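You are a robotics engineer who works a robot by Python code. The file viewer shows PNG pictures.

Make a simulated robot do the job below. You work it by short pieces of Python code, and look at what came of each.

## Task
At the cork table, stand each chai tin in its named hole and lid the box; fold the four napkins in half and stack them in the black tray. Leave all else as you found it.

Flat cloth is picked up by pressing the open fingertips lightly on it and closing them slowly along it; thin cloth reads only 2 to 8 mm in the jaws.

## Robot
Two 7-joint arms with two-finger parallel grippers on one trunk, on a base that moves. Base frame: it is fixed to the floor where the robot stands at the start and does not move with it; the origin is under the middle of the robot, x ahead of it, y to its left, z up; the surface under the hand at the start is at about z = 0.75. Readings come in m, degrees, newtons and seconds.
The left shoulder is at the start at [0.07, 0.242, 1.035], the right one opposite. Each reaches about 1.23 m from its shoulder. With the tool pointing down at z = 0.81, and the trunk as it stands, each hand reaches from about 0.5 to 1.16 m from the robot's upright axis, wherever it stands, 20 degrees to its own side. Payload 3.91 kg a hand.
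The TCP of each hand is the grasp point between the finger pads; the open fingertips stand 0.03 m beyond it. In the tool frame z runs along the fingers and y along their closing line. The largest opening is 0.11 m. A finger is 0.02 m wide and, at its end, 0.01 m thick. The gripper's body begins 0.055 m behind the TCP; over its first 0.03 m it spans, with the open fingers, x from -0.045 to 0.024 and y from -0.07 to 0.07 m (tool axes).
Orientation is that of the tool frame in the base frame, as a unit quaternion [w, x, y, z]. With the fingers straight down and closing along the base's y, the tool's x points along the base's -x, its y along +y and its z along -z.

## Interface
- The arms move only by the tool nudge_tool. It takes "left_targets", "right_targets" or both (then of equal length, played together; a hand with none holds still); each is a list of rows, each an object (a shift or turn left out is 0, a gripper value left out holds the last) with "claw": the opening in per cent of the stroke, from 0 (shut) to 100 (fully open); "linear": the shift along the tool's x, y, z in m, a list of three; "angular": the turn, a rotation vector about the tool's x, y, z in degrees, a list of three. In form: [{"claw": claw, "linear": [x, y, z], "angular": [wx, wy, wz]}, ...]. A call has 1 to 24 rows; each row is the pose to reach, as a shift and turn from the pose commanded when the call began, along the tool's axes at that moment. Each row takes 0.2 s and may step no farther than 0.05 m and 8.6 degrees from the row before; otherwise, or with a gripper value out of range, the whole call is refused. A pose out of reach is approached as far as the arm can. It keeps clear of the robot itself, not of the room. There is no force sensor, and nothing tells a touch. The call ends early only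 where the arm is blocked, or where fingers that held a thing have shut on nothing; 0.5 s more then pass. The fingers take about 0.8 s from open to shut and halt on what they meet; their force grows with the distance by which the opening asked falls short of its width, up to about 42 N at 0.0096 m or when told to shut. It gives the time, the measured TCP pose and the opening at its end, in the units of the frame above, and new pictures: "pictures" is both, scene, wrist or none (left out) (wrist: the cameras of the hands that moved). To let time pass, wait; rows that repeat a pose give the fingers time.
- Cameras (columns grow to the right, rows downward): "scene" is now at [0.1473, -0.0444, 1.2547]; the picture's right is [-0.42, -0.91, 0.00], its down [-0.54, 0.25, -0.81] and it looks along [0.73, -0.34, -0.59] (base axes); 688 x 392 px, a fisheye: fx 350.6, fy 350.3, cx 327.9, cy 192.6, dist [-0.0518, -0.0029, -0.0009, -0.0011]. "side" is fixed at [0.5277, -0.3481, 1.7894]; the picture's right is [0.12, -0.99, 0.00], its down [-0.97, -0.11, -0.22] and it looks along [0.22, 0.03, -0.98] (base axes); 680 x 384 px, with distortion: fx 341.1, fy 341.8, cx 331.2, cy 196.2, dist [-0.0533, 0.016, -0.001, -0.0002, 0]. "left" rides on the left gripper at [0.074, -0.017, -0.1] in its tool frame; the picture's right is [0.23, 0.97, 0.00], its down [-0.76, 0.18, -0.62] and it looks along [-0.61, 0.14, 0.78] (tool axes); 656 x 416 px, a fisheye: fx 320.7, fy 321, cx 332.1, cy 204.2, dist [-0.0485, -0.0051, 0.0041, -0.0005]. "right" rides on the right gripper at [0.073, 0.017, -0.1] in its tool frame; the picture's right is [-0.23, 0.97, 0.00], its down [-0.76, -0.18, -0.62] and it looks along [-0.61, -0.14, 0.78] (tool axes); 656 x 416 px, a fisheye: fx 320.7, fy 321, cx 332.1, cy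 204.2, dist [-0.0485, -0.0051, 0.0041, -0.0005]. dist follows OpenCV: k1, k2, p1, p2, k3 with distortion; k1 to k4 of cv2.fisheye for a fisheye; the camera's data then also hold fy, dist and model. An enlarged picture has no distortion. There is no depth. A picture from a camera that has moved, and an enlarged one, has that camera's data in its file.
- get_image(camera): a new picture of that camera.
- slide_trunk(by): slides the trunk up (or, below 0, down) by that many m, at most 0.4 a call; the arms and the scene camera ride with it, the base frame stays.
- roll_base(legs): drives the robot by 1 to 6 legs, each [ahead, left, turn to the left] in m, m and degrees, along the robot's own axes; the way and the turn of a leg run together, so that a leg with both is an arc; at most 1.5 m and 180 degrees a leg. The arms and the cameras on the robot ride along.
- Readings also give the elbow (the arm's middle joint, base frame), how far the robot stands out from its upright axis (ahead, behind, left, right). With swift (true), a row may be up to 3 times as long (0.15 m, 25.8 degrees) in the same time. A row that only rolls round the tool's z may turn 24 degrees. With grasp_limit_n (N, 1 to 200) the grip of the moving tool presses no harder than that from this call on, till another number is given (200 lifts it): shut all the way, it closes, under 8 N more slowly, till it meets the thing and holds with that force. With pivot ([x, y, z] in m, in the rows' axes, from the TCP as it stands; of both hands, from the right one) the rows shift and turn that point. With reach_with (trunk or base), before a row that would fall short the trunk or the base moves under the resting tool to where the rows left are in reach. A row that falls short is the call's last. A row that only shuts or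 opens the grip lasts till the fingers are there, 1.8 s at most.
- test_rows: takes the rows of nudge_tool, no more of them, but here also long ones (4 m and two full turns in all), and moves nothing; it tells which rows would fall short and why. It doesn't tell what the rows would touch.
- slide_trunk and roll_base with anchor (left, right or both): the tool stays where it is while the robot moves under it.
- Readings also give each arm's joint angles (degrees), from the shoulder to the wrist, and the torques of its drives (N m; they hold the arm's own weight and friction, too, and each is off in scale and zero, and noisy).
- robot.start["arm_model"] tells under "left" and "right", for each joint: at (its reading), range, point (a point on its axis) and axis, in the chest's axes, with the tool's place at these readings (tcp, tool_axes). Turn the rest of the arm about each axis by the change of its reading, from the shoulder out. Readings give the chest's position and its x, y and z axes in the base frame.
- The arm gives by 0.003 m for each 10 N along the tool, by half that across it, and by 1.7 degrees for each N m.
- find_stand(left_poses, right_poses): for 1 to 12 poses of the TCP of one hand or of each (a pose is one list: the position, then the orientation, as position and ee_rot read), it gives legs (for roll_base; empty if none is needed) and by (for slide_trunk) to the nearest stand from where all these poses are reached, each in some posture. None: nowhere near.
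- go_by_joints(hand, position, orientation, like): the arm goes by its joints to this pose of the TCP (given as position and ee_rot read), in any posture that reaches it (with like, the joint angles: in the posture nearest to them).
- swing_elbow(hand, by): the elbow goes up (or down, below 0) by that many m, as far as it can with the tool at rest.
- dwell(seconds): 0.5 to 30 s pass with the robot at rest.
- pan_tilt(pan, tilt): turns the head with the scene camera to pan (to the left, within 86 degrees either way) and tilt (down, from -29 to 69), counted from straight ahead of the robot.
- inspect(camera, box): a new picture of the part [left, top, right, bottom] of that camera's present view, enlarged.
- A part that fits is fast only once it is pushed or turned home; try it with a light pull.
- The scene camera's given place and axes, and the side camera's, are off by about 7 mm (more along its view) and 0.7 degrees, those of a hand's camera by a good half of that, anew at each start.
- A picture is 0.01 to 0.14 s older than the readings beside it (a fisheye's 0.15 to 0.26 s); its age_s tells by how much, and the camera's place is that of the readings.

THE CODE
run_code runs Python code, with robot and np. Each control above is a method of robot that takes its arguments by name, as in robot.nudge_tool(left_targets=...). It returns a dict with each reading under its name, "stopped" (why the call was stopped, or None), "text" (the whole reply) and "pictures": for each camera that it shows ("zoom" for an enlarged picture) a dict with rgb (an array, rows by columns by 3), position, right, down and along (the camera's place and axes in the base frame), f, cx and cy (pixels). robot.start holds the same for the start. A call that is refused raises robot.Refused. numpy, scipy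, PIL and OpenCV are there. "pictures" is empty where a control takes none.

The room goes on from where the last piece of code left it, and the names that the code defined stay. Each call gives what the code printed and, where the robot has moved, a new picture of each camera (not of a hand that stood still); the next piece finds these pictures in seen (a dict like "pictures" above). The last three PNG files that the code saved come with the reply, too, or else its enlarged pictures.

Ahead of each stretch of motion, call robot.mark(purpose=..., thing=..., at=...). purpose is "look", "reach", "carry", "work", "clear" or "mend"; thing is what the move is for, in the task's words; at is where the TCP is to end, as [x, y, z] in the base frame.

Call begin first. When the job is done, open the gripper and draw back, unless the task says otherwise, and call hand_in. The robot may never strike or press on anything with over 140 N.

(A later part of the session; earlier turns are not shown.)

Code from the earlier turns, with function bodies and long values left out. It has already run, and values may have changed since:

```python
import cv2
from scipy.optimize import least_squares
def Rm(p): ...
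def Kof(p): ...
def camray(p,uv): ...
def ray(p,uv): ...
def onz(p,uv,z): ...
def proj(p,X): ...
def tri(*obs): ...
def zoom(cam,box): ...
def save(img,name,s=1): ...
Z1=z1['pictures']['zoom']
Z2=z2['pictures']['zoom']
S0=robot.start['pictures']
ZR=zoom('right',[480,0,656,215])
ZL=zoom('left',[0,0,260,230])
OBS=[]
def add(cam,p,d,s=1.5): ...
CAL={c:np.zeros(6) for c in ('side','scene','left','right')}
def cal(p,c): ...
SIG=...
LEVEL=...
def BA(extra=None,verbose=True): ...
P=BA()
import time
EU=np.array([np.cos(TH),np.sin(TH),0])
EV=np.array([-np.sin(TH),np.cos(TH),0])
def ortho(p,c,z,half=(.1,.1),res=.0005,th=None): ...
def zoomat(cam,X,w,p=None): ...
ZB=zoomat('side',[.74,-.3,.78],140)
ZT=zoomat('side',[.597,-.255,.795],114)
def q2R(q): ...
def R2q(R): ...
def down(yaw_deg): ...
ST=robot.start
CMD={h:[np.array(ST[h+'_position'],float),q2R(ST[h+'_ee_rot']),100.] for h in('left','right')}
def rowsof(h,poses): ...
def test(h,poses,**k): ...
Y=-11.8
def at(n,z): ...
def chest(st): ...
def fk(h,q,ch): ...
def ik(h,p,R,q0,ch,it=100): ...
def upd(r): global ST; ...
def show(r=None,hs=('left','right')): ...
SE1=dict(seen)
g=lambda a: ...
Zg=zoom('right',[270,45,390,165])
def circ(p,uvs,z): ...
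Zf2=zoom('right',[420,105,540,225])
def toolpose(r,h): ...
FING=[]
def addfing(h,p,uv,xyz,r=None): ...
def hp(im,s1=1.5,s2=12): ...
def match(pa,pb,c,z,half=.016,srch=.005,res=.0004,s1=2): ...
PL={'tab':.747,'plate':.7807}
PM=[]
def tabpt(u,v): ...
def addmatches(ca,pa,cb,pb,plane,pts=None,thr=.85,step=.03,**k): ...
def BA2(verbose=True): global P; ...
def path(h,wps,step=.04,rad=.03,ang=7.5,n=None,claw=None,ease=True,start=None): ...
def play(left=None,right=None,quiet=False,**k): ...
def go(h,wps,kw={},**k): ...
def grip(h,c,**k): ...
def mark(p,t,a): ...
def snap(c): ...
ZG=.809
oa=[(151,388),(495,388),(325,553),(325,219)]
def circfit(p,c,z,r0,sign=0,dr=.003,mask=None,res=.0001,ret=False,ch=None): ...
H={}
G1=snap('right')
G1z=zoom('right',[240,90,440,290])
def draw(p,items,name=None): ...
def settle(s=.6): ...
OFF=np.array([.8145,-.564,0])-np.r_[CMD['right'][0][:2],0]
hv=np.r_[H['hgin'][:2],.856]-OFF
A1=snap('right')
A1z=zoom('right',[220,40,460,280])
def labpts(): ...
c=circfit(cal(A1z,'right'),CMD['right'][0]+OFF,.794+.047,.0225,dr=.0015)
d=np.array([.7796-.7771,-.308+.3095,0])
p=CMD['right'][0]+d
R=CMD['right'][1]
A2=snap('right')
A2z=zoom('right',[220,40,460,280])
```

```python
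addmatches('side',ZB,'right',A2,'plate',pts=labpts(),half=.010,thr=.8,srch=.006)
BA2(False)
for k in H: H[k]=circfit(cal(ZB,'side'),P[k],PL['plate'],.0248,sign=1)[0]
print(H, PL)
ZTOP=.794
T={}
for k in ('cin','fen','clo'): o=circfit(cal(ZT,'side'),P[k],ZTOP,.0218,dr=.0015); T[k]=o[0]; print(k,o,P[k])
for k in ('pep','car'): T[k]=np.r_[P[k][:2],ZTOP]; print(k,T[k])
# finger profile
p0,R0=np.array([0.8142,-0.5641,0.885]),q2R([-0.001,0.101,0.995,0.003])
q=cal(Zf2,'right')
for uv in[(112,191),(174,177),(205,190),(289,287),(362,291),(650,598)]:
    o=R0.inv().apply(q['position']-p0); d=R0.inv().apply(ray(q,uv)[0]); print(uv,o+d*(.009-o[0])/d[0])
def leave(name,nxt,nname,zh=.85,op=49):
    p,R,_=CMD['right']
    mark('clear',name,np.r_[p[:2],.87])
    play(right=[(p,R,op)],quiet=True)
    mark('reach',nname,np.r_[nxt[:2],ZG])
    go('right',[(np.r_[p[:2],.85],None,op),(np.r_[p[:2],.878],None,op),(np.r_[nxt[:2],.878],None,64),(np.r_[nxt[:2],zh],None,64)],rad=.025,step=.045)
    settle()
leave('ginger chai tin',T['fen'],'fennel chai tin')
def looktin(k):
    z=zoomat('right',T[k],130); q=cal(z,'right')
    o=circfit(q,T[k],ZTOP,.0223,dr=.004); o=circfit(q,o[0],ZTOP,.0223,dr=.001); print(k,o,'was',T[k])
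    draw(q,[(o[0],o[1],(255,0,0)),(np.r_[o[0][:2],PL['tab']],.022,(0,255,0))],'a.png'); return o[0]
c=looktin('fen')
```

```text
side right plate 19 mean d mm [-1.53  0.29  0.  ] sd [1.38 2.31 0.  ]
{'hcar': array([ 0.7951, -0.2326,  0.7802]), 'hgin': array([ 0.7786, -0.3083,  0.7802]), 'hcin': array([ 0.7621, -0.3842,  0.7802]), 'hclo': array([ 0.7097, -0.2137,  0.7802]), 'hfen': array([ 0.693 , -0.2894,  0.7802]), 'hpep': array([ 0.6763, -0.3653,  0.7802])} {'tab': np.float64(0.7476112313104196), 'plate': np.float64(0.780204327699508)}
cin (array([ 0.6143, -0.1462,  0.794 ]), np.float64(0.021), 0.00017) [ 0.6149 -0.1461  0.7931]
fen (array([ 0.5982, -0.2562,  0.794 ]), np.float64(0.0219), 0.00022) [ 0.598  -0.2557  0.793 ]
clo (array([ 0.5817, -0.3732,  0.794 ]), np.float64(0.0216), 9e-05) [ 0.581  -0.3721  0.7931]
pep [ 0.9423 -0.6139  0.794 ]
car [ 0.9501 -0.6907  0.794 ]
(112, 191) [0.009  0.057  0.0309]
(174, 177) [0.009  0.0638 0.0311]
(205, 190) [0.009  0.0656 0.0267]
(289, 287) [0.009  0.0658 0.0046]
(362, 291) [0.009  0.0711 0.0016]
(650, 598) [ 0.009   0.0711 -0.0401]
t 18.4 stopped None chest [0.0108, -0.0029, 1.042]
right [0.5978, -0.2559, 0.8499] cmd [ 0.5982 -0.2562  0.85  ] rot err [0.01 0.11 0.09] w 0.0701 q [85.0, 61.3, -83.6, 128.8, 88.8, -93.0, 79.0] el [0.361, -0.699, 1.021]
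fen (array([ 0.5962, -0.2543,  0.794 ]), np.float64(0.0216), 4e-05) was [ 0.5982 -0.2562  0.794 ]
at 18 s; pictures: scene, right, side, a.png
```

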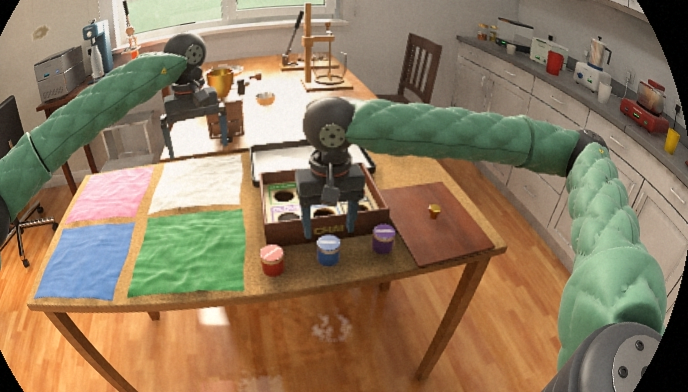

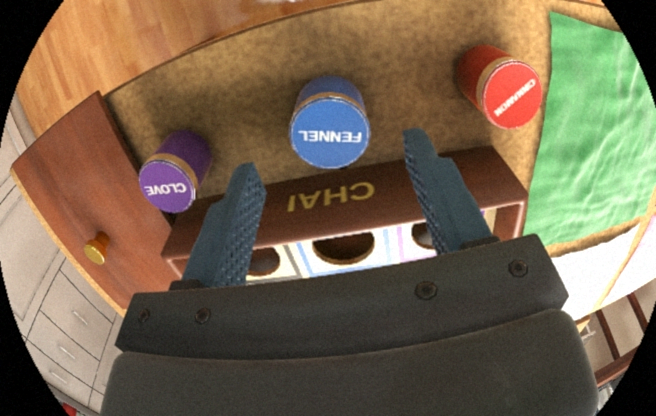

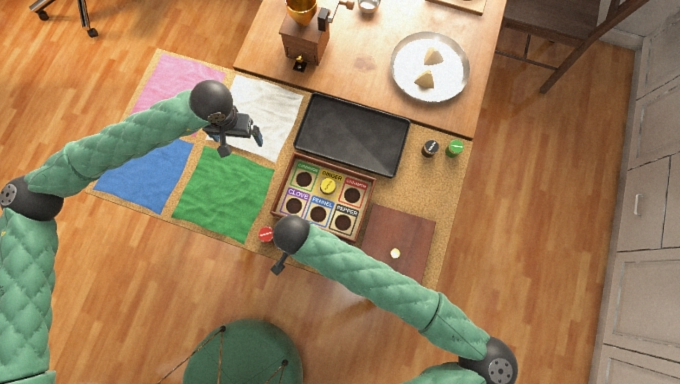

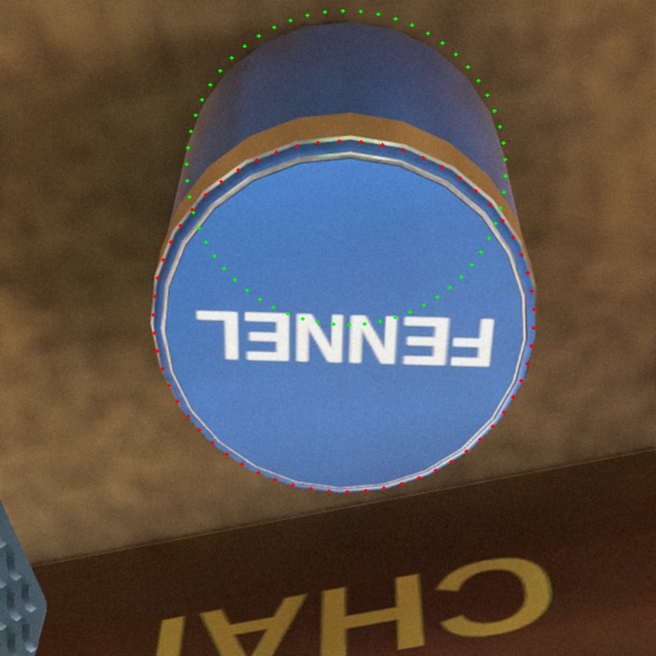

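```python
PM.pop()
r=robot.get_image(camera='right'); print(r['text'], {k:v for k,v in r['pictures']['right'].items() if k!='rgb'})
c=looktin('fen')
B1=r['pictures']['right']
addmatches('side',ZT,'right',B1,'tab',step=.015,half=.012,thr=.8)
addmatches('side',ZT,'right',seen['right'],'tab',step=.015,half=.012,thr=.8); PM.pop()
```

```text
taken {'position': array([ 0.5292, -0.2236,  0.9502]), 'right': array([0.4195, 0.9078, 0.0004]), 'down': array([ 0.7107, -0.3286,  0.622 ]), 'along': array([ 0.5647, -0.2606, -0.783 ]), 'f': 320.7, 'cx': 332.1, 'cy': 204.2, 'fy': 321.0, 'dist': array([-0.0485, -0.0051,  0.0041, -0.0005]), 'model': 'fisheye', 'age_s': 0.241}
fen (array([ 0.5962, -0.2543,  0.794 ]), np.float64(0.0216), 3e-05) was [ 0.5982 -0.2562  0.794 ]
side right tab 29 mean d mm [-0.62  2.02  0.  ] sd [0.55 1.03 0.  ]
side right tab 29 mean d mm [-0.63  1.98  0.  ] sd [0.56 1.02 0.  ]
at 18 s; pictures: a.png
```

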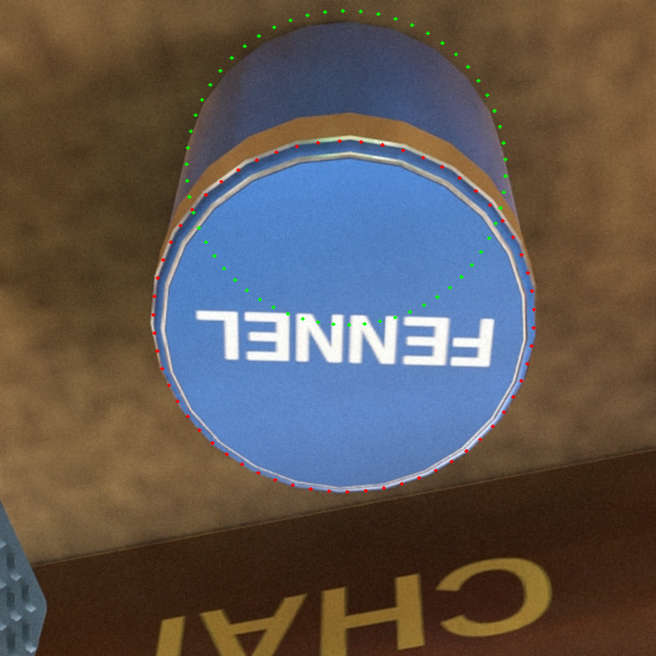

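```python
# per-pose nuisance shifts
NUI={}
def key(p): return tuple(np.round(p['position'],4))
def nui(p,sig): NUI[key(p)]=np.array(sig,float)*np.ones(3)
nui(S0['right'],.0005); nui(G1,.0005); nui(SE1['right'],.001); nui(A1,[.001,.001,.006]); nui(A2,[.0007,.0007,.008]); nui(B1,[.004,.004,.006])
SH={}
def cal(p,c,sh=None):
    if isinstance(c,str): c=CAL[c]
    sh=SH if sh is None else sh
    R=Rm(p); q=dict(p); R2=R@cv2.Rodrigues(np.array(c[3:]))[0]
    q['position']=np.array(p['position'])+R@c[:3]+sh.get(key(p),0); q['right'],q['down'],q['along']=R2.T
    return q
def BA3(verbose=True):
    names=sorted({o[2] for o in OBS}); cams=list(CAL); ks=list(NUI); nk=3*len(ks)
    x0=np.r_[np.concatenate([CAL[c] for c in cams]),PL['tab'],PL['plate'],np.ravel([SH.get(k,np.zeros(3)) for k in ks]),np.ravel([P[n] for n in names])]
    groups={}
    for o in OBS: groups.setdefault(id(o[1]),[]).append(o)
    G=[(g[0][0],g[0][1],[names.index(o[2]) for o in g],np.array([o[3] for o in g]),np.array([o[4] for o in g])) for g in groups.values()]
    CR=[(camray(m[1],m[2]),camray(m[4],m[5])) for m in PM]
    def hit(p,d,z):
        d=d@Rm(p).T; return p['position']+d*((z-p['position'][2])/d[:,2])[:,None]
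    def res(x,det=False):
        C={c:x[6*i:6*i+6] for i,c in enumerate(cams)}; pl={'tab':x[24],'plate':x[25]}; sh=dict(zip(ks,x[26:26+nk].reshape(-1,3))); XX=x[26+nk:].reshape(-1,3); Pn=dict(zip(names,XX))
        r=[];d=[]
        for c,p,ix,uv,s in G: r.append(((proj(cal(p,C[c],sh),XX[ix])-uv)/s[:,None]/1.5).ravel())
        for c in cams: r.append(C[c]/SIG[c])
        for k in ks: r.append(sh[k]/NUI[k])
        for L in LEVEL:
            z=np.array([Pn[n][2] for n in L if n in Pn]); r.append((z-z.mean())/.0005)
        for m,cr in zip(PM,CR):
            e=(hit(cal(m[1],C[m[0]],sh),cr[0],pl[m[6]])-hit(cal(m[4],C[m[3]],sh),cr[1],pl[m[6]]))[:,:2]
            r.append(e.ravel()/(.0002*max(1,np.sqrt(len(e)/8)))); d.append((m[0],m[3],m[6],len(e),(e.mean(0)*1e3).round(2),(e.std(0)*1e3).round(2)))
        for h,p,uv,X in FING:
            q=cal(p,C[h],{}); e=np.cross(X-q['position'],ray(q,uv)[0]); r.append(e/.0007); d.append((h,'finger',round(np.linalg.norm(e)*1e3,2)))
        if det: return d,C,Pn,pl,sh
        return np.concatenate(r)
    s=least_squares(res,x0,loss='soft_l1',x_scale=.01,max_nfev=20)
    d,C,Pn,pl,sh=res(s.x,True); CAL.update(C);PL.update(pl);P.update(Pn);SH.update(sh)
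    for c in cams: print(c,C[c][:3],np.degrees(C[c][3:]))
    print(pl,[(v*1e3).round(1) for v in sh.values()])
    if verbose:
        for a in d: print(a)
    for k in H: H[k]=circfit(cal(ZB,'side'),H[k],PL['plate'],.0248,sign=1)[0]
BA3(False)
SH[key(A2)]=np.array([0,0,.006])
addmatches('side',ZB,'right',A2,'plate',pts=labpts(),half=.010,thr=.8,srch=.006)
BA3()
print(H)
for z in (.793,.794,.795): print(circ(cal(Zg,'right'),oa,z),circfit(cal(G1z,'right'),[.814,-.564],z,.0225,dr=.0015))
c=looktin('fen'); print(circfit(cal(ZT,'side'),P['fen'],ZTOP,.0218,dr=.0015))
```

```text
side [0.0041 0.0049 0.0011] [ 0.3661 -0.1713  0.1748]
scene [-0.     -0.0029  0.0063] [ 0.7309  0.3553 -0.6118]
left [-0.0007 -0.0018  0.0032] [-0.0292 -0.387   0.3404]
right [ 0.0001 -0.0032  0.    ] [-0.289   0.0642  0.1534]
{'tab': np.float64(0.7470791490035139), 'plate': np.float64(0.7803238190324889)} [array([-0.1, -0.3, -0.3]), array([0.1, 0.4, 0.2]), array([ 0.7, -0. ,  0.4]), array([-0.3,  0.2,  1.4]), array([-0., -0., -0.]), array([-0.1, -0.6,  4.7])]
side right plate 19 mean d mm [ 0.21 -0.83  0.  ] sd [0.08 0.19 0.  ]
side [0.0044 0.0049 0.0018] [ 0.366  -0.1692  0.1892]
scene [ 0.     -0.0032  0.0069] [ 0.7304  0.3667 -0.6032]
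left [-0.0012 -0.0019  0.0032] [-0.0293 -0.3967  0.3512]
right [ 0.0002 -0.0032  0.    ] [-0.2906  0.0555  0.1658]
{'tab': np.float64(0.7472732993004456), 'plate': np.float64(0.7804922947541527)} [array([-0.1, -0.4, -0.4]), array([0. , 0.3, 0.2]), array([ 0.6, -0.1,  0.4]), array([-0.2, -0.1,  1.4]), array([-0.1,  0.4,  5.7]), array([ 0.1, -0.9,  4.7])]
('side', 'right', 'tab', 19, array([-0.06,  0.02]), array([0.1 , 0.12]))
('side', 'right', 'tab', 25, array([-0.14, -0.02]), array([0.1 , 0.06]))
('side', 'right', 'tab', 9, array([0.18, 0.1 ]), array([0.14, 0.09]))
('right', 'right', 'tab', 17, array([0.09, 0.01]), array([0.07, 0.07]))
('side', 'scene', 'tab', 31, array([0.05, 0.13]), array([0.24, 0.27]))
('side', 'scene', 'tab', 13, array([-0.05,  0.09]), array([0.13, 0.14]))
('right', 'right', 'tab', 41, array([0.03, 0.02]), array([0.06, 0.1 ]))
('side', 'right', 'tab', 24, array([-0.02, -0.02]), array([0.09, 0.06]))
('side', 'right', 'plate', 25, array([ 0.1 , -0.06]), array([0.09, 0.09]))
('side', 'left', 'plate', 19, array([-0.,  0.]), array([0.03, 0.04]))
('side', 'scene', 'plate', 24, array([-0.02, -0.16]), array([0.1 , 0.05]))
('side', 'right', 'plate', 19, array([-0.17,  0.  ]), array([0.05, 0.14]))
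('side', 'right', 'tab', 15, array([ 0.22, -0.03]), array([0.16, 0.21]))
('side', 'right', 'tab', 29, array([ 0., -0.]), array([0.11, 0.08]))
('side', 'right', 'plate', 19, array([-0.,  0.]), array([0.05, 0.06]))
('right', 'finger', np.float64(0.55))
('right', 'finger', np.float64(0.46))
('right', 'finger', np.float64(0.53))
('right', 'finger', np.float64(0.61))
{'hcar': array([ 0.796 , -0.2336,  0.7805]), 'hgin': array([ 0.7793, -0.3095,  0.7805]), 'hcin': array([ 0.7625, -0.3855,  0.7805]), 'hclo': array([ 0.7104, -0.2146,  0.7805]), 'hfen': array([ 0.6936, -0.2905,  0.7805]), 'hpep': array([ 0.6767, -0.3665,  0.7805])}
(array([ 0.8146, -0.5647,  0.793 ]), np.float64(0.02256947026293626)) (array([ 0.8154, -0.5642,  0.793 ]), np.float64(0.0223), 0.00015)
(array([ 0.8142, -0.5646,  0.794 ]), np.float64(0.022451119553858707)) (array([ 0.8148, -0.5639,  0.794 ]), np.float64(0.0221), 0.00012)
(array([ 0.8139, -0.5644,  0.795 ]), np.float64(0.022332768844782344)) (array([ 0.8142, -0.5636,  0.795 ]), np.float64(0.0219), 0.00012)
fen (array([ 0.5981, -0.2573,  0.794 ]), np.float64(0.0221), 7e-05) was [ 0.5982 -0.2562  0.794 ]
(array([ 0.5985, -0.2574,  0.794 ]), np.float64(0.022), 0.00026)
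at 18 s; pictures: a.png
```

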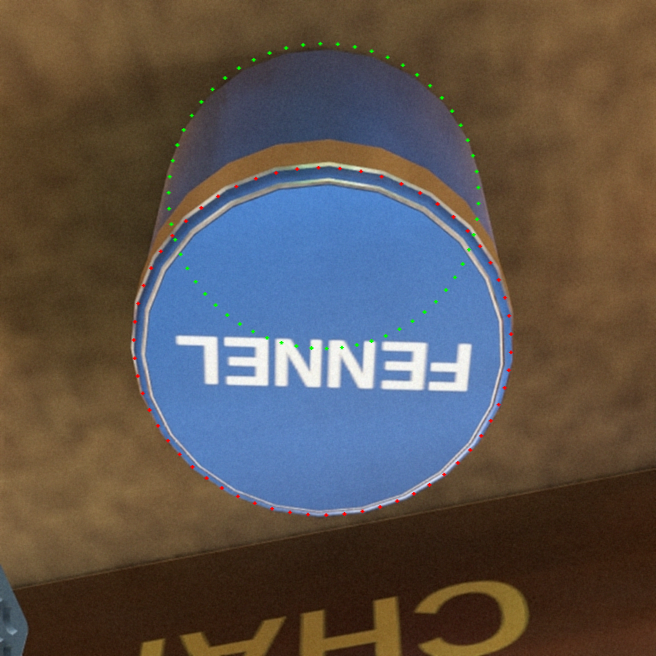

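```python
ZTOP=.7935
NAME=dict(gin='ginger',fen='fennel',cin='cinnamon',clo='clove',pep='pepper',car='cardamom')
for k in ('cin','fen','clo'): T[k]=circfit(cal(ZT,'side'),P[k],ZTOP,.022,dr=.0015)[0]
for k in ('pep','car'): T[k]=np.r_[P[k][:2],ZTOP]
def pick(k):
    global INH
    t=np.r_[T[k][:2],ZG]; mark('reach',NAME[k]+' chai tin',t)
    if np.linalg.norm(t-CMD['right'][0])>.001: go('right',[(t,)],step=.03,kw=dict(quiet=True))
    grip('right',0,grasp_limit_n=15)
    z=zoom('right',[240,90,440,290]); q=cal(z,'right')
    o=circfit(q,T[k],ZTOP,.0223,dr=.003); o=circfit(q,o[0],ZTOP,.0223,dr=.001)
    p0,R0=toolpose(ST,'right'); INH=R0.inv().apply(o[0]-p0); print('tin',o,'in hand',INH)
    return draw(q,[(o[0],o[1],(255,0,0)),(np.r_[o[0][:2],PL['tab']],.022,(0,255,0))])
def reg(p,cam,plane='plate',sig=(.003,.003,.008)):
    SH.setdefault(key(p),np.array([0,0,.002]))
    n=len(PM)
    if plane=='plate': addmatches('side',ZB,cam,p,'plate',pts=labpts(),half=.010,thr=.85,srch=.006)
    m=PM.pop(); A=onz(cal(m[1],'side'),m[2],PL[plane])
    s=least_squares(lambda x:np.r_[((onz(cal(p,cam,{key(p):x}),m[5],PL[plane])-A)[:,:2]/.0002).ravel(),x/sig],SH[key(p)],loss='cauchy',x_scale=.001)
    SH[key(p)]=s.x; print('lag mm',(s.x*1e3).round(2),'med res',np.median(abs(s.fun))*.2); return s.x
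def carry(k):
    p,R,_=CMD['right']; off=R.apply(INH); hv=np.r_[H['h'+k][:2]-off[:2],.852]
    mark('carry',NAME[k]+' chai tin',np.r_[hv[:2],.816])
    a=path('right',[(np.r_[p[:2],.897],),(np.r_[hv[:2],.897],),(np.r_[hv[:2],.866],)],rad=.03,step=.045)
    play(right=a+[(np.r_[hv[:2],.856],R,0),(hv,R,0)])
    p=snap('right'); sh=reg(p,'right'); z=zoom('right',[220,40,460,280]); q=cal(z,'right')
    p0,R0=toolpose(ST,'right'); c=p0+sh+R0.apply(INH)
    o=circfit(q,c,c[2],.0223,dr=.0015); bot=o[0]+R0.apply([0,0,.045])
    d=(H['h'+k]-bot)*[1,1,0]; print('tin top',o,'pred',c,'correction',d)
    return d,draw(q,[(H[j],.0245,(0,255,0)) for j in H]+[(o[0],o[1],(255,0,0)),(bot,.022,(0,0,255))])
def seat(d):
    p=CMD['right'][0]+d; R=CMD['right'][1]
    play(right=[(np.r_[p[:2],z],R,0) for z in (.847,.838,.827,.818,.816)])
a=pick('fen')
assert .04<ST['right_grip_width']<.047
d,b=carry('fen'); save(np.hstack([a,b]),'a.png')
```

```text
t 21.6 stopped None chest [0.0103, -0.0027, 1.0421]
right [0.5983, -0.2573, 0.8101] cmd [ 0.5986 -0.2573  0.809 ] rot err [0.35 0.08 0.21] w 0.0437 q [81.6, 61.5, -84.8, 128.5, 85.1, -90.4, 78.4] el [0.358, -0.7, 1.004]
tin (array([ 0.5984, -0.2574,  0.7935]), np.float64(0.0221), 0.00014) in hand [-0.0002 -0.0001  0.0166]
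t 23.5 stopped None chest [0.0109, -0.003, 1.039]
right [0.6934, -0.2905, 0.8524] cmd [ 0.6934 -0.2904  0.852 ] rot err [0.   0.   0.21] w 0.0437 q [86.0, 58.8, -83.9, 116.1, 88.8, -93.2, 68.8] el [0.381, -0.686, 1.022]
side right plate 6 mean d mm [-1.33  0.68  0.  ] sd [0.27 1.01 0.  ]
lag mm [-0.04 -0.29  3.82] med res 0.05436894114591029
tin top (array([ 0.6936, -0.2908,  0.8396]), np.float64(0.0223), 0.0002) pred [ 0.6935 -0.2909  0.8396] correction [ 0.      0.0003 -0.    ]
at 24 s; pictures: scene, right, side, a.png
```

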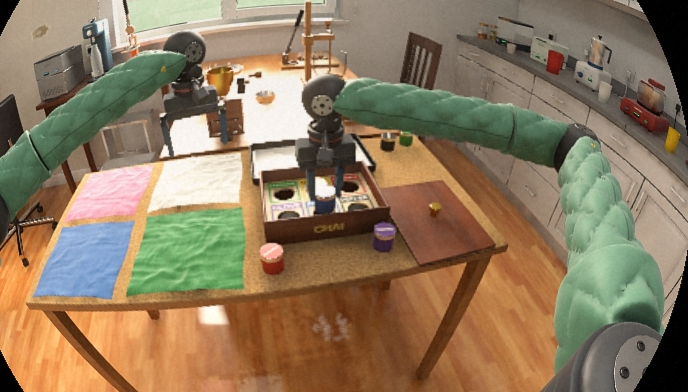

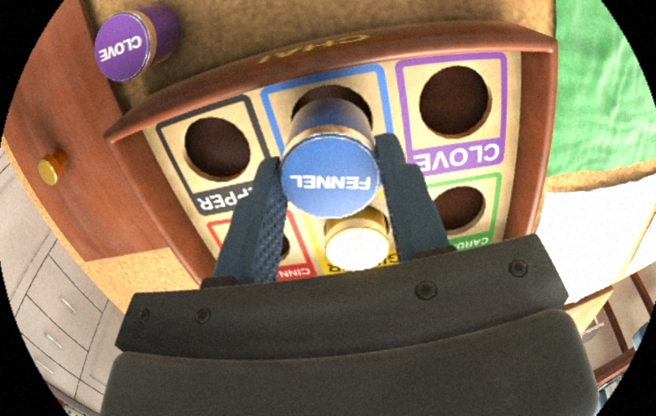

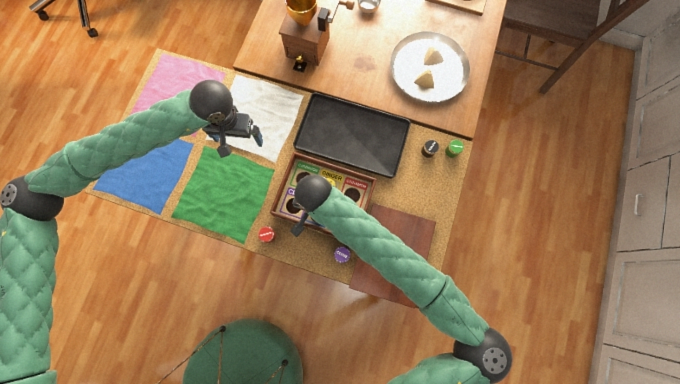

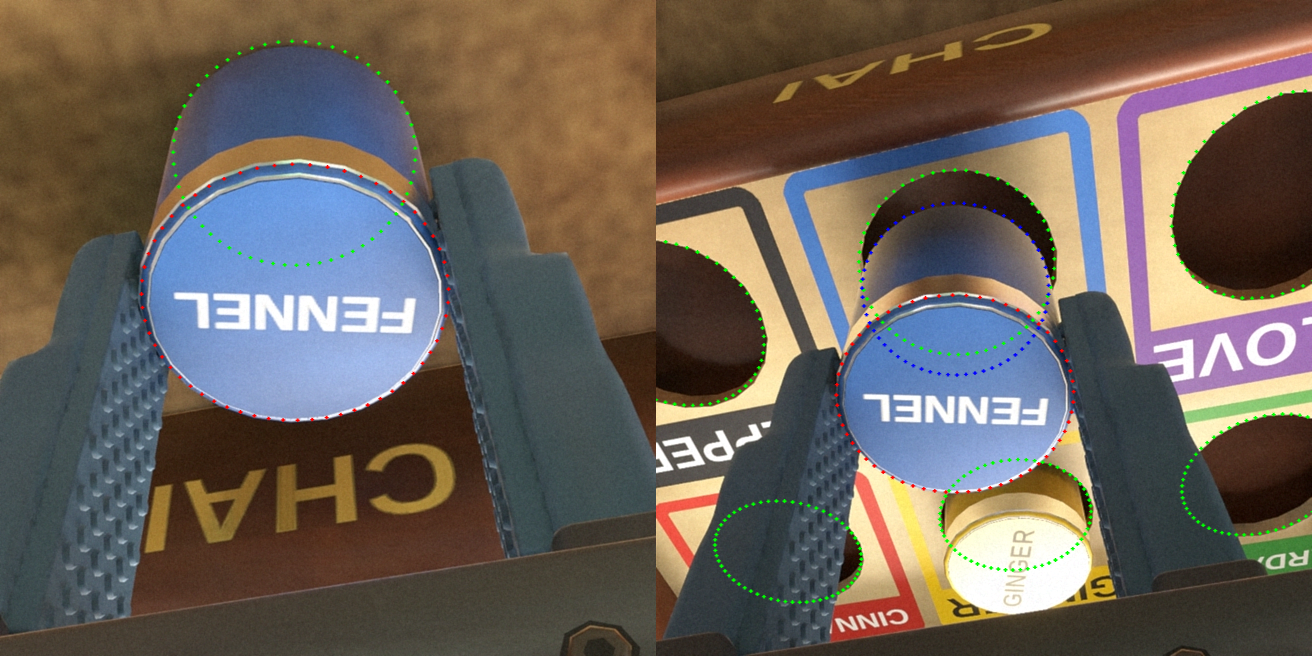

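```python
p=CMD['right'][0]+d; R=CMD['right'][1]
play(right=[(np.r_[p[:2],z],R,0) for z in (.845,.834,.823,.817)])
def nexttin(k0,k,op=48):
    p,R,_=CMD['right']; t=np.r_[T[k][:2],ZG]
    mark('clear',NAME[k0]+' chai tin',np.r_[p[:2],.87])
    play(right=[(p,R,op)],quiet=True)
    mark('reach',NAME[k]+' chai tin',t)
    go('right',[(np.r_[p[:2],.85],None,op),(np.r_[p[:2],.88],None,op),(np.r_[t[:2],.88],None,64),(t,None,64)],rad=.028,step=.045)
nexttin('fen','cin')
a=pick('cin'); save(a,'a.png')
```

```text
t 24.9 stopped None chest [0.0108, -0.0029, 1.039]
right [0.6932, -0.2897, 0.8179] cmd [ 0.6934 -0.29    0.817 ] rot err [-0.01 -0.11  0.21] w 0.0437 q [83.4, 58.8, -84.7, 116.1, 86.1, -91.0, 68.7] el [0.38, -0.686, 1.008]
t 28.2 stopped None chest [0.011, -0.002, 1.0391]
right [0.6161, -0.1478, 0.8089] cmd [ 0.6159 -0.1473  0.809 ] rot err [ 0.1  -0.13  0.21] w 0.0708 q [82.7, 48.5, -85.7, 125.3, 84.7, -91.7, 88.2] el [0.453, -0.623, 0.994]
t 30.9 stopped None chest [0.011, -0.002, 1.0391]
right [0.6165, -0.1481, 0.8089] cmd [ 0.6159 -0.1473  0.809 ] rot err [0.14 0.22 0.21] w 0.0439 q [82.6, 48.5, -85.6, 125.2, 85.0, -91.8, 88.0] el [0.453, -0.623, 0.9931]
tin (array([ 0.6151, -0.1478,  0.7935]), np.float64(0.0221), 0.00013) in hand [0.0014 0.     0.0154]
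at 31 s; pictures: scene, right, side, a.png
```

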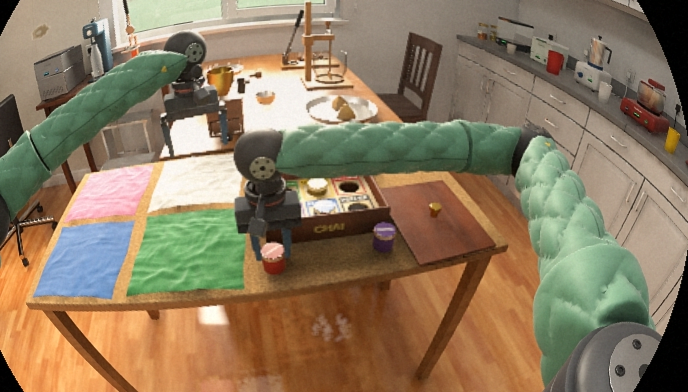

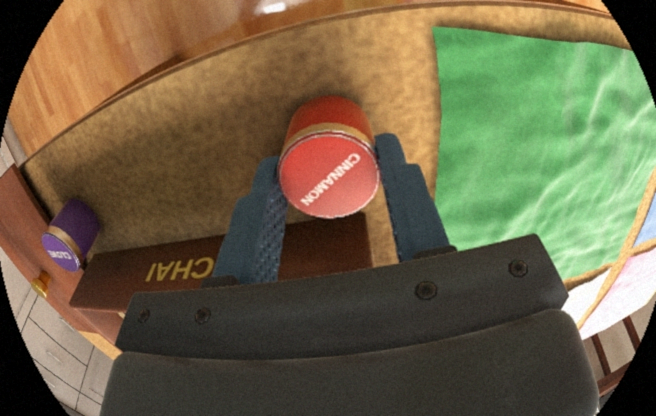

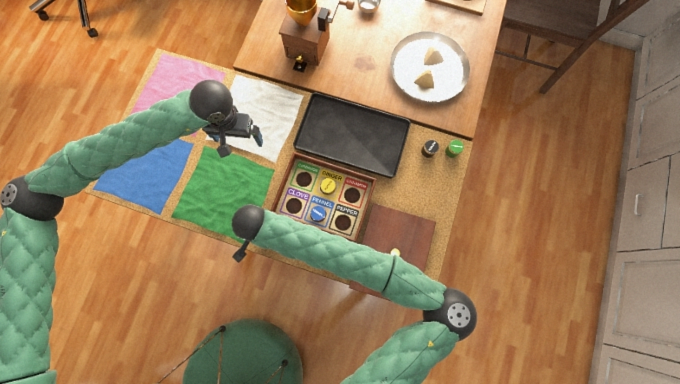

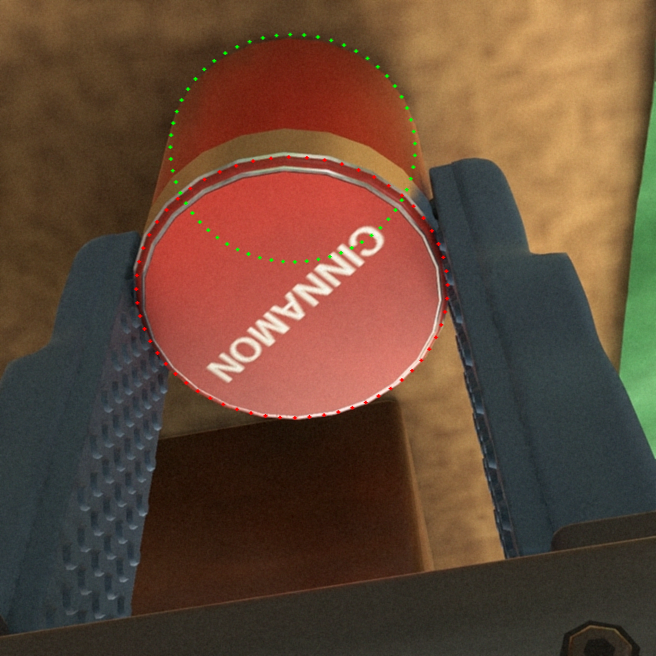

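```python
def put(k):
    p,R,_=CMD['right']; off=R.apply(INH); h=H['h'+k][:2]-off[:2]; zs=ZTOP+INH[2]+.0071
    mark('carry',NAME[k]+' chai tin',np.r_[h,zs])
    a=path('right',[(np.r_[p[:2],.897],),(np.r_[h,.897],),(np.r_[h,.866],)],rad=.03,step=.045)
    play(right=a+[(np.r_[h,z],R,0) for z in(.855,.846,.836,.824,zs)])
    print('seat z error',ST['right_position'][2]-zs)
    z=zoom('right',[200,20,480,300]); save(z['rgb'],'a.png')
put('cin')
for k in('car','pep'):
    z=zoomat('side',T[k],114); o=circfit(cal(z,'side'),T[k],ZTOP,.022,dr=.002); print(k,o,T[k]); 
    u,v=proj(cal(z,'side'),o[0]).astype(int); im=draw(cal(z,'side'),[(o[0],o[1],(255,0,0))])[max(0,v-80):v+80,u-80:u+80]; save(im,k+'.png',3)
print(test('right',[(np.r_[CMD['right'][0][:2],.88],down(Y)),(np.r_[T['car'][:2],.88],down(Y)),(np.r_[T['car'][:2],.809],down(Y)),(np.r_[T['car'][:2],.897],down(Y))]))
```

```text
t 34.2 stopped None chest [0.011, -0.0033, 1.0433]
right [0.7642, -0.3865, 0.8165] cmd [ 0.7639 -0.3858  0.816 ] rot err [0.15 0.33 0.21] w 0.0439 q [82.3, 60.8, -83.0, 104.0, 86.1, -90.9, 54.5] el [0.364, -0.697, 1.009]
seat z error 0.0004941232268361739
car (array([ 0.951 , -0.6926,  0.7935]), np.float64(0.0225), 0.00016) [ 0.9502 -0.6918  0.7935]
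pep (array([ 0.9414, -0.616 ,  0.7935]), np.float64(0.022), 0.00035) [ 0.9427 -0.6151  0.7935]
every row is in reach
at 34 s; pictures: scene, right, side, a.png, car.png, pep.png
```

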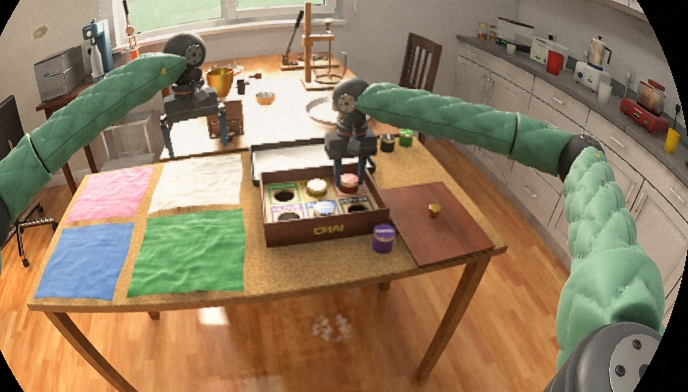

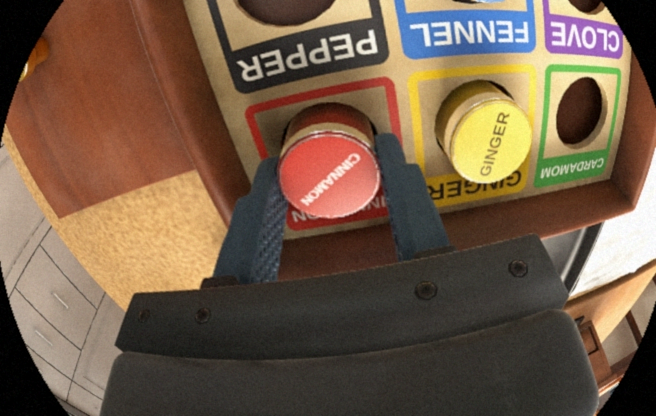

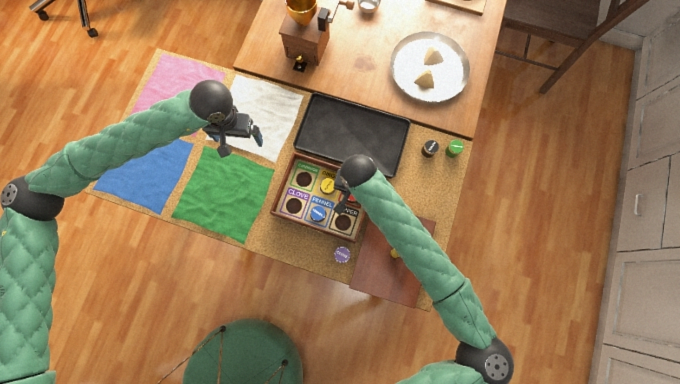

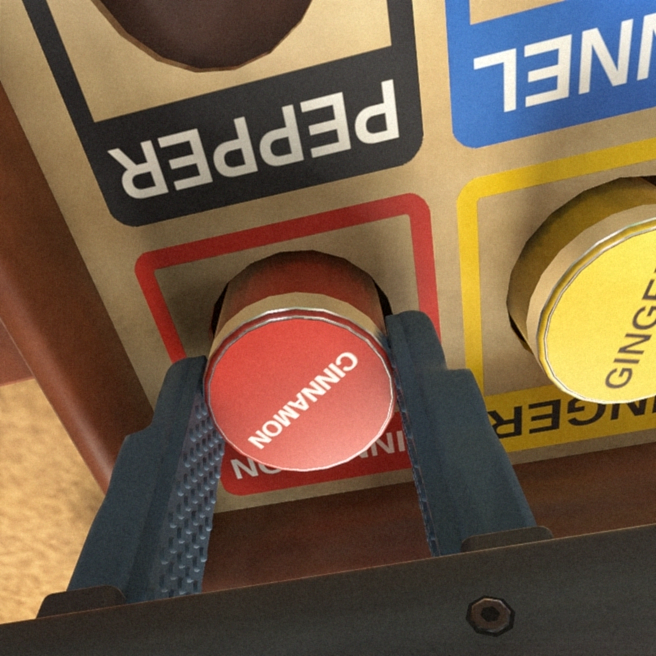

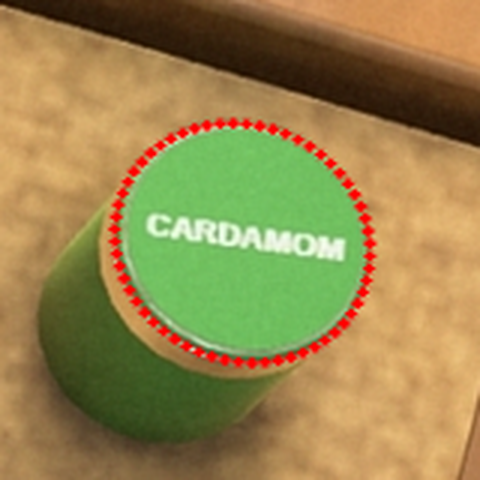

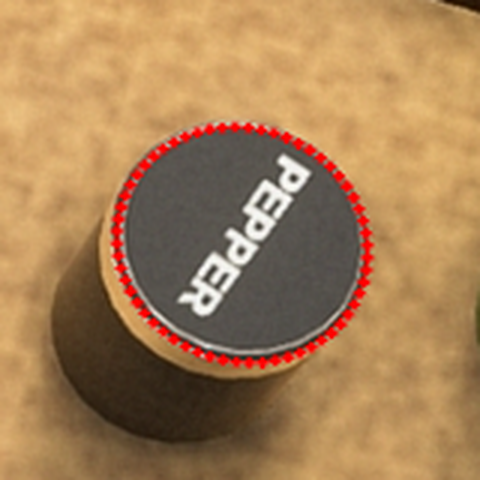

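```python
T['car']=np.array([.951,-.6925,ZTOP]); T['pep']=np.array([.942,-.6157,ZTOP])
nexttin('cin','pep')
a=pick('pep'); save(a,'b.png')
assert .04<ST['right_grip_width']<.047 and abs(INH[0])<.004 and abs(INH[1])<.001
put('pep')
```

```text
t 37.5 stopped None chest [0.0118, -0.0036, 1.0441]
right [0.9423, -0.6164, 0.8079] cmd [ 0.942  -0.6157  0.809 ] rot err [-0.01 -0.11  0.21] w 0.0708 q [84.3, 51.9, -83.3, 60.2, 85.5, -89.4, 19.6] el [0.431, -0.646, 1.0131]
t 40.7 stopped None chest [0.012, -0.0038, 1.044]
right [0.9419, -0.6159, 0.8084] cmd [ 0.942  -0.6157  0.809 ] rot err [ 0.24  0.09 -0.13] w 0.0439 q [84.1, 51.9, -82.9, 60.1, 85.6, -89.7, 19.9] el [0.431, -0.646, 1.012]
tin (array([ 0.9422, -0.6164,  0.7935]), np.float64(0.0217), 0.00015) in hand [-0.0004 -0.0004  0.0149]
t 44.5 stopped None chest [0.0105, -0.0034, 1.0396]
right [0.6761, -0.3665, 0.8162] cmd [ 0.6764 -0.366   0.8155] rot err [ 0.35  0.08 -0.25] w 0.0439 q [83.6, 66.6, -85.2, 116.9, 86.9, -89.7, 62.1] el [0.318, -0.724, 1.016]
seat z error 0.0007025706049509362
at 45 s; pictures: scene, right, side, b.png, a.png
```

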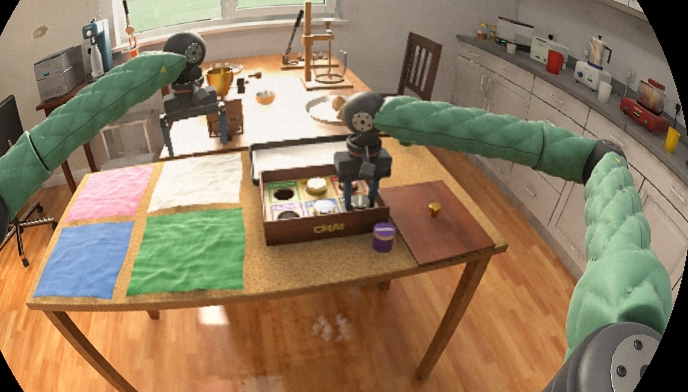

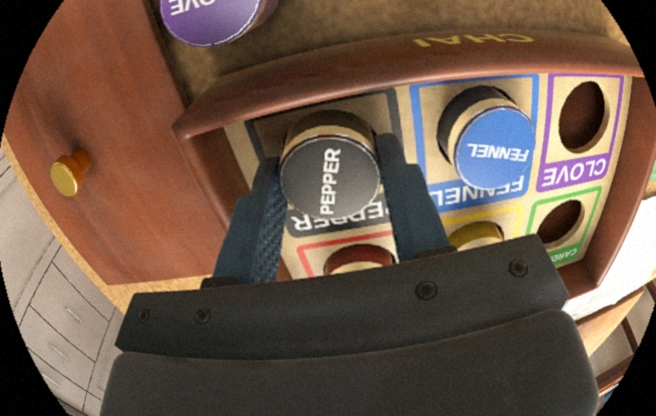

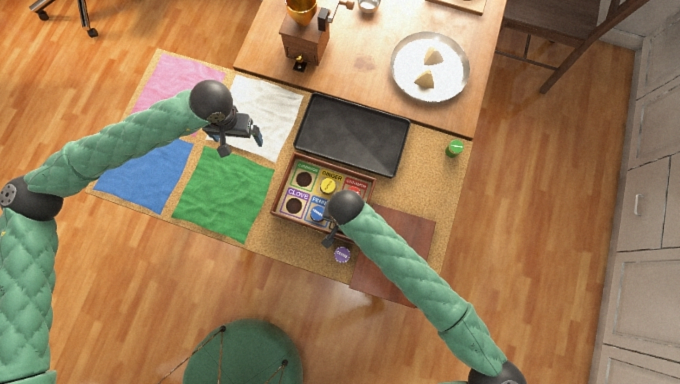

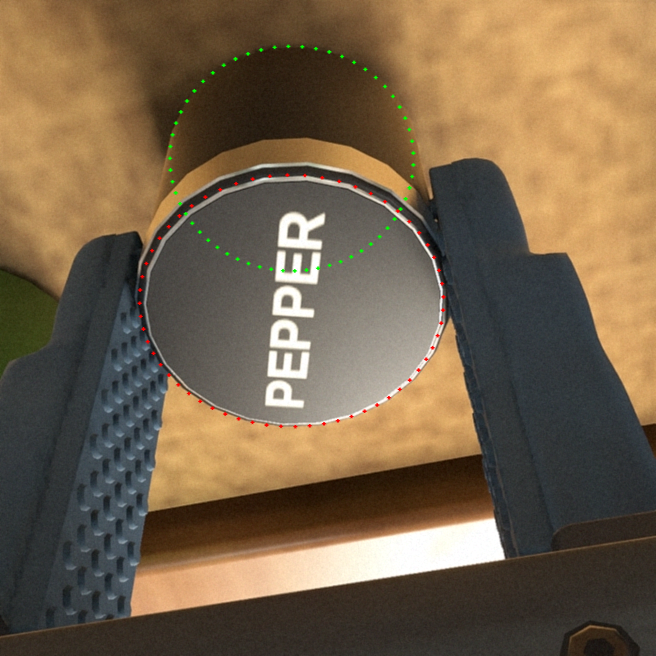

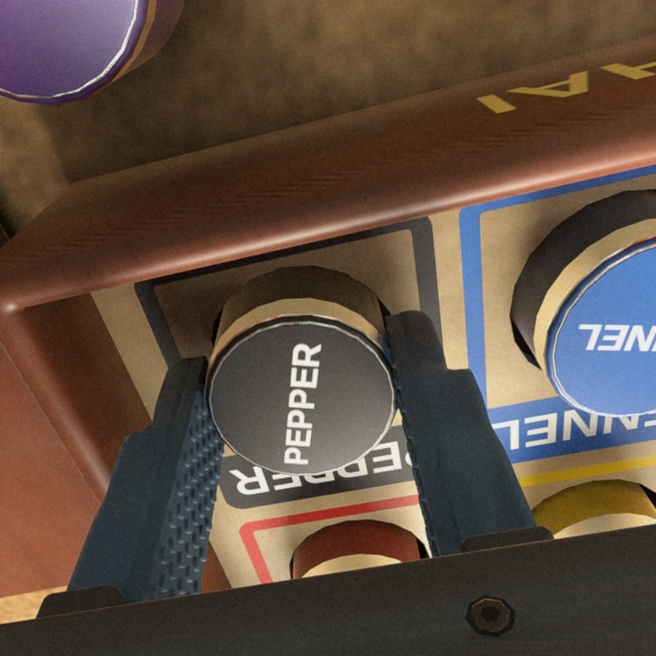

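```python
nexttin('pep','clo')
a=pick('clo'); save(a,'b.png')
assert .04<ST['right_grip_width']<.047 and abs(INH[0])<.004 and abs(INH[1])<.001
put('clo')
Rr=down(Y)
print(test('right',[(np.r_[CMD['right'][0][:2],.88],Rr),(np.r_[T['car'][:2],.88],Rr),(np.r_[T['car'][:2],.809],Rr),(np.r_[T['car'][:2],.897],Rr),(np.r_[H['hcar'][:2],.897],Rr),(np.r_[H['hcar'][:2],.816],Rr)]))
```

```text
t 47.2 stopped None chest [0.0098, -0.0036, 1.0423]
right [0.5821, -0.3743, 0.8093] cmd [ 0.582  -0.3744  0.809 ] rot err [ 0.14  0.22 -0.13] w 0.0708 q [80.6, 74.3, -84.1, 128.4, 85.7, -88.9, 65.9] el [0.25, -0.753, 1.017]
t 49.8 stopped None chest [0.0095, -0.0034, 1.0424]
right [0.5824, -0.3745, 0.8093] cmd [ 0.582  -0.3744  0.809 ] rot err [ 0.23 -0.02 -0.13] w 0.0435 q [80.4, 74.4, -83.9, 128.4, 85.6, -88.8, 65.8] el [0.249, -0.753, 1.017]
tin (array([ 0.5812, -0.374 ,  0.7935]), np.float64(0.0221), 0.00011) in hand [0.0013 0.0001 0.0158]
t 52.7 stopped None chest [0.0113, -0.0024, 1.0429]
right [0.7126, -0.2148, 0.8171] cmd [ 0.7117 -0.215   0.8164] rot err [ 0.35  0.08 -0.13] w 0.0437 q [83.4, 50.9, -84.9, 113.5, 85.7, -91.2, 74.3] el [0.438, -0.639, 1.004]
seat z error 0.0006988120935885744
every row is in reach
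at 53 s; pictures: scene, right, side, b.png, a.png
```

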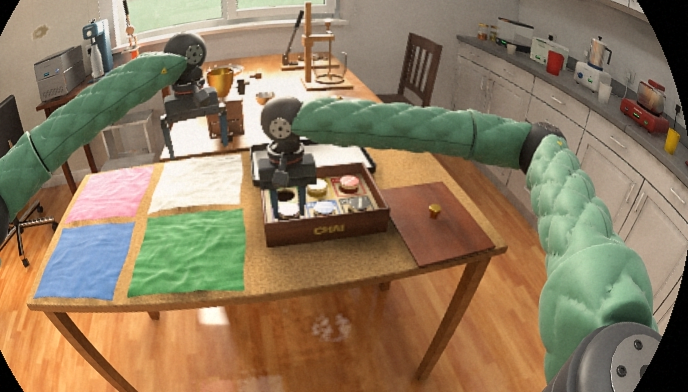

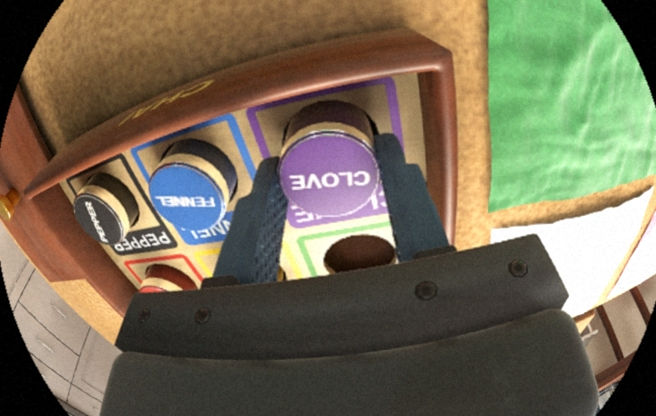

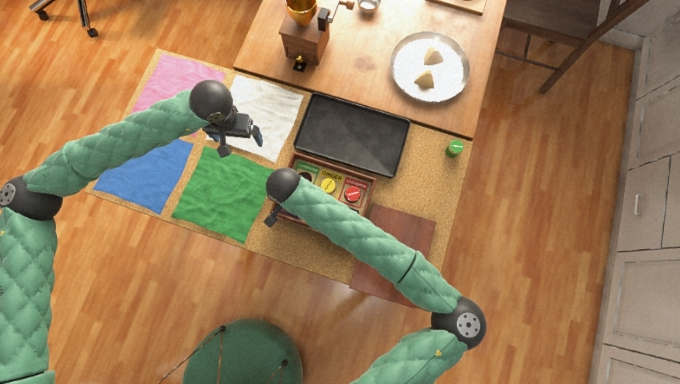

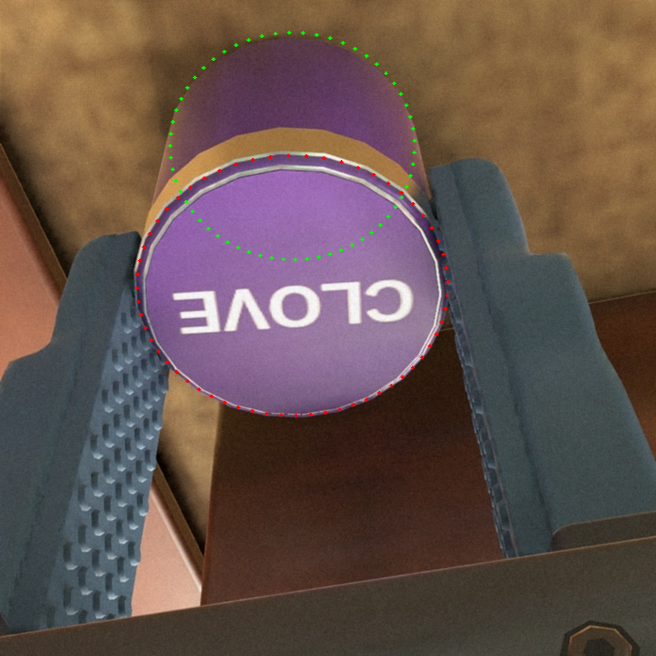

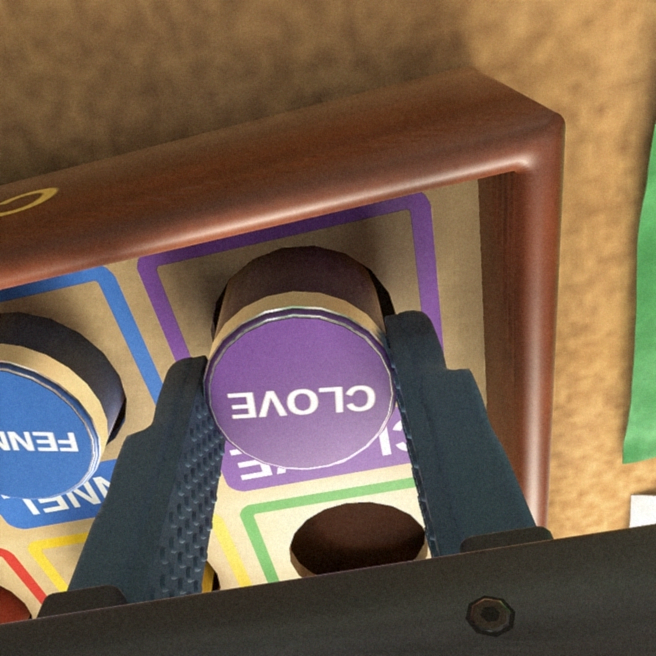

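```python
nexttin('clo','car')
a=pick('car'); save(a,'b.png')
ZRIM=zoom('side',[255,140,395,252]); ZLID=zoom('side',[335,195,450,315]); ZSC=zoom('scene',[240,140,400,260]); ZSL=zoom('scene',[375,160,505,280])
assert .04<ST['right_grip_width']<.047 and abs(INH[0])<.004 and abs(INH[1])<.001
put('car')
BC=np.mean([H[k] for k in H],0)+.009*EU; print(BC)
im,bk1=ortho(cal(ZRIM,'side'),BC,.8125,(.115,.15),.0004)
im2,bk2=ortho(cal(ZLID,'side'),[.595,-.525],.762,(.15,.115),.0004)
save(np.vstack([im,np.rot90(im2)[:,:im.shape[1]]]),'c.png'); print(im.shape,im2.shape)
```

```text
t 57.9 stopped None chest [0.012, -0.004, 1.0428]
right [0.9507, -0.6929, 0.8092] cmd [ 0.951  -0.6925  0.809 ] rot err [0.   0.   0.09] w 0.0716 q [84.6, 50.5, -82.3, 48.9, 84.9, -89.7, 9.9] el [0.441, -0.636, 1.013]
t 60.6 stopped None chest [0.012, -0.004, 1.0428]
right [0.9512, -0.6928, 0.8088] cmd [ 0.951  -0.6925  0.809 ] rot err [0.24 0.09 0.09] w 0.0435 q [84.5, 50.3, -82.0, 48.6, 84.9, -89.8, 9.7] el [0.442, -0.635, 1.013]
tin (array([ 0.9517, -0.6927,  0.7935]), np.float64(0.0222), 0.00011) in hand [-0.0005  0.0001  0.0153]
t 65.3 stopped None chest [0.0117, -0.0023, 1.0452]
right [0.7954, -0.2335, 0.8169] cmd [ 0.7955 -0.2336  0.8159] rot err [ 0.23 -0.02  0.09] w 0.0435 q [83.2, 47.3, -83.9, 101.7, 85.2, -91.5, 65.8] el [0.462, -0.615, 1.003]
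seat z error 0.0010005889076345476
[ 0.7452 -0.3019  0.7805]
(575, 749, 3) (749, 575, 3)
at 65 s; pictures: scene, right, side, b.png, a.png, c.png
```

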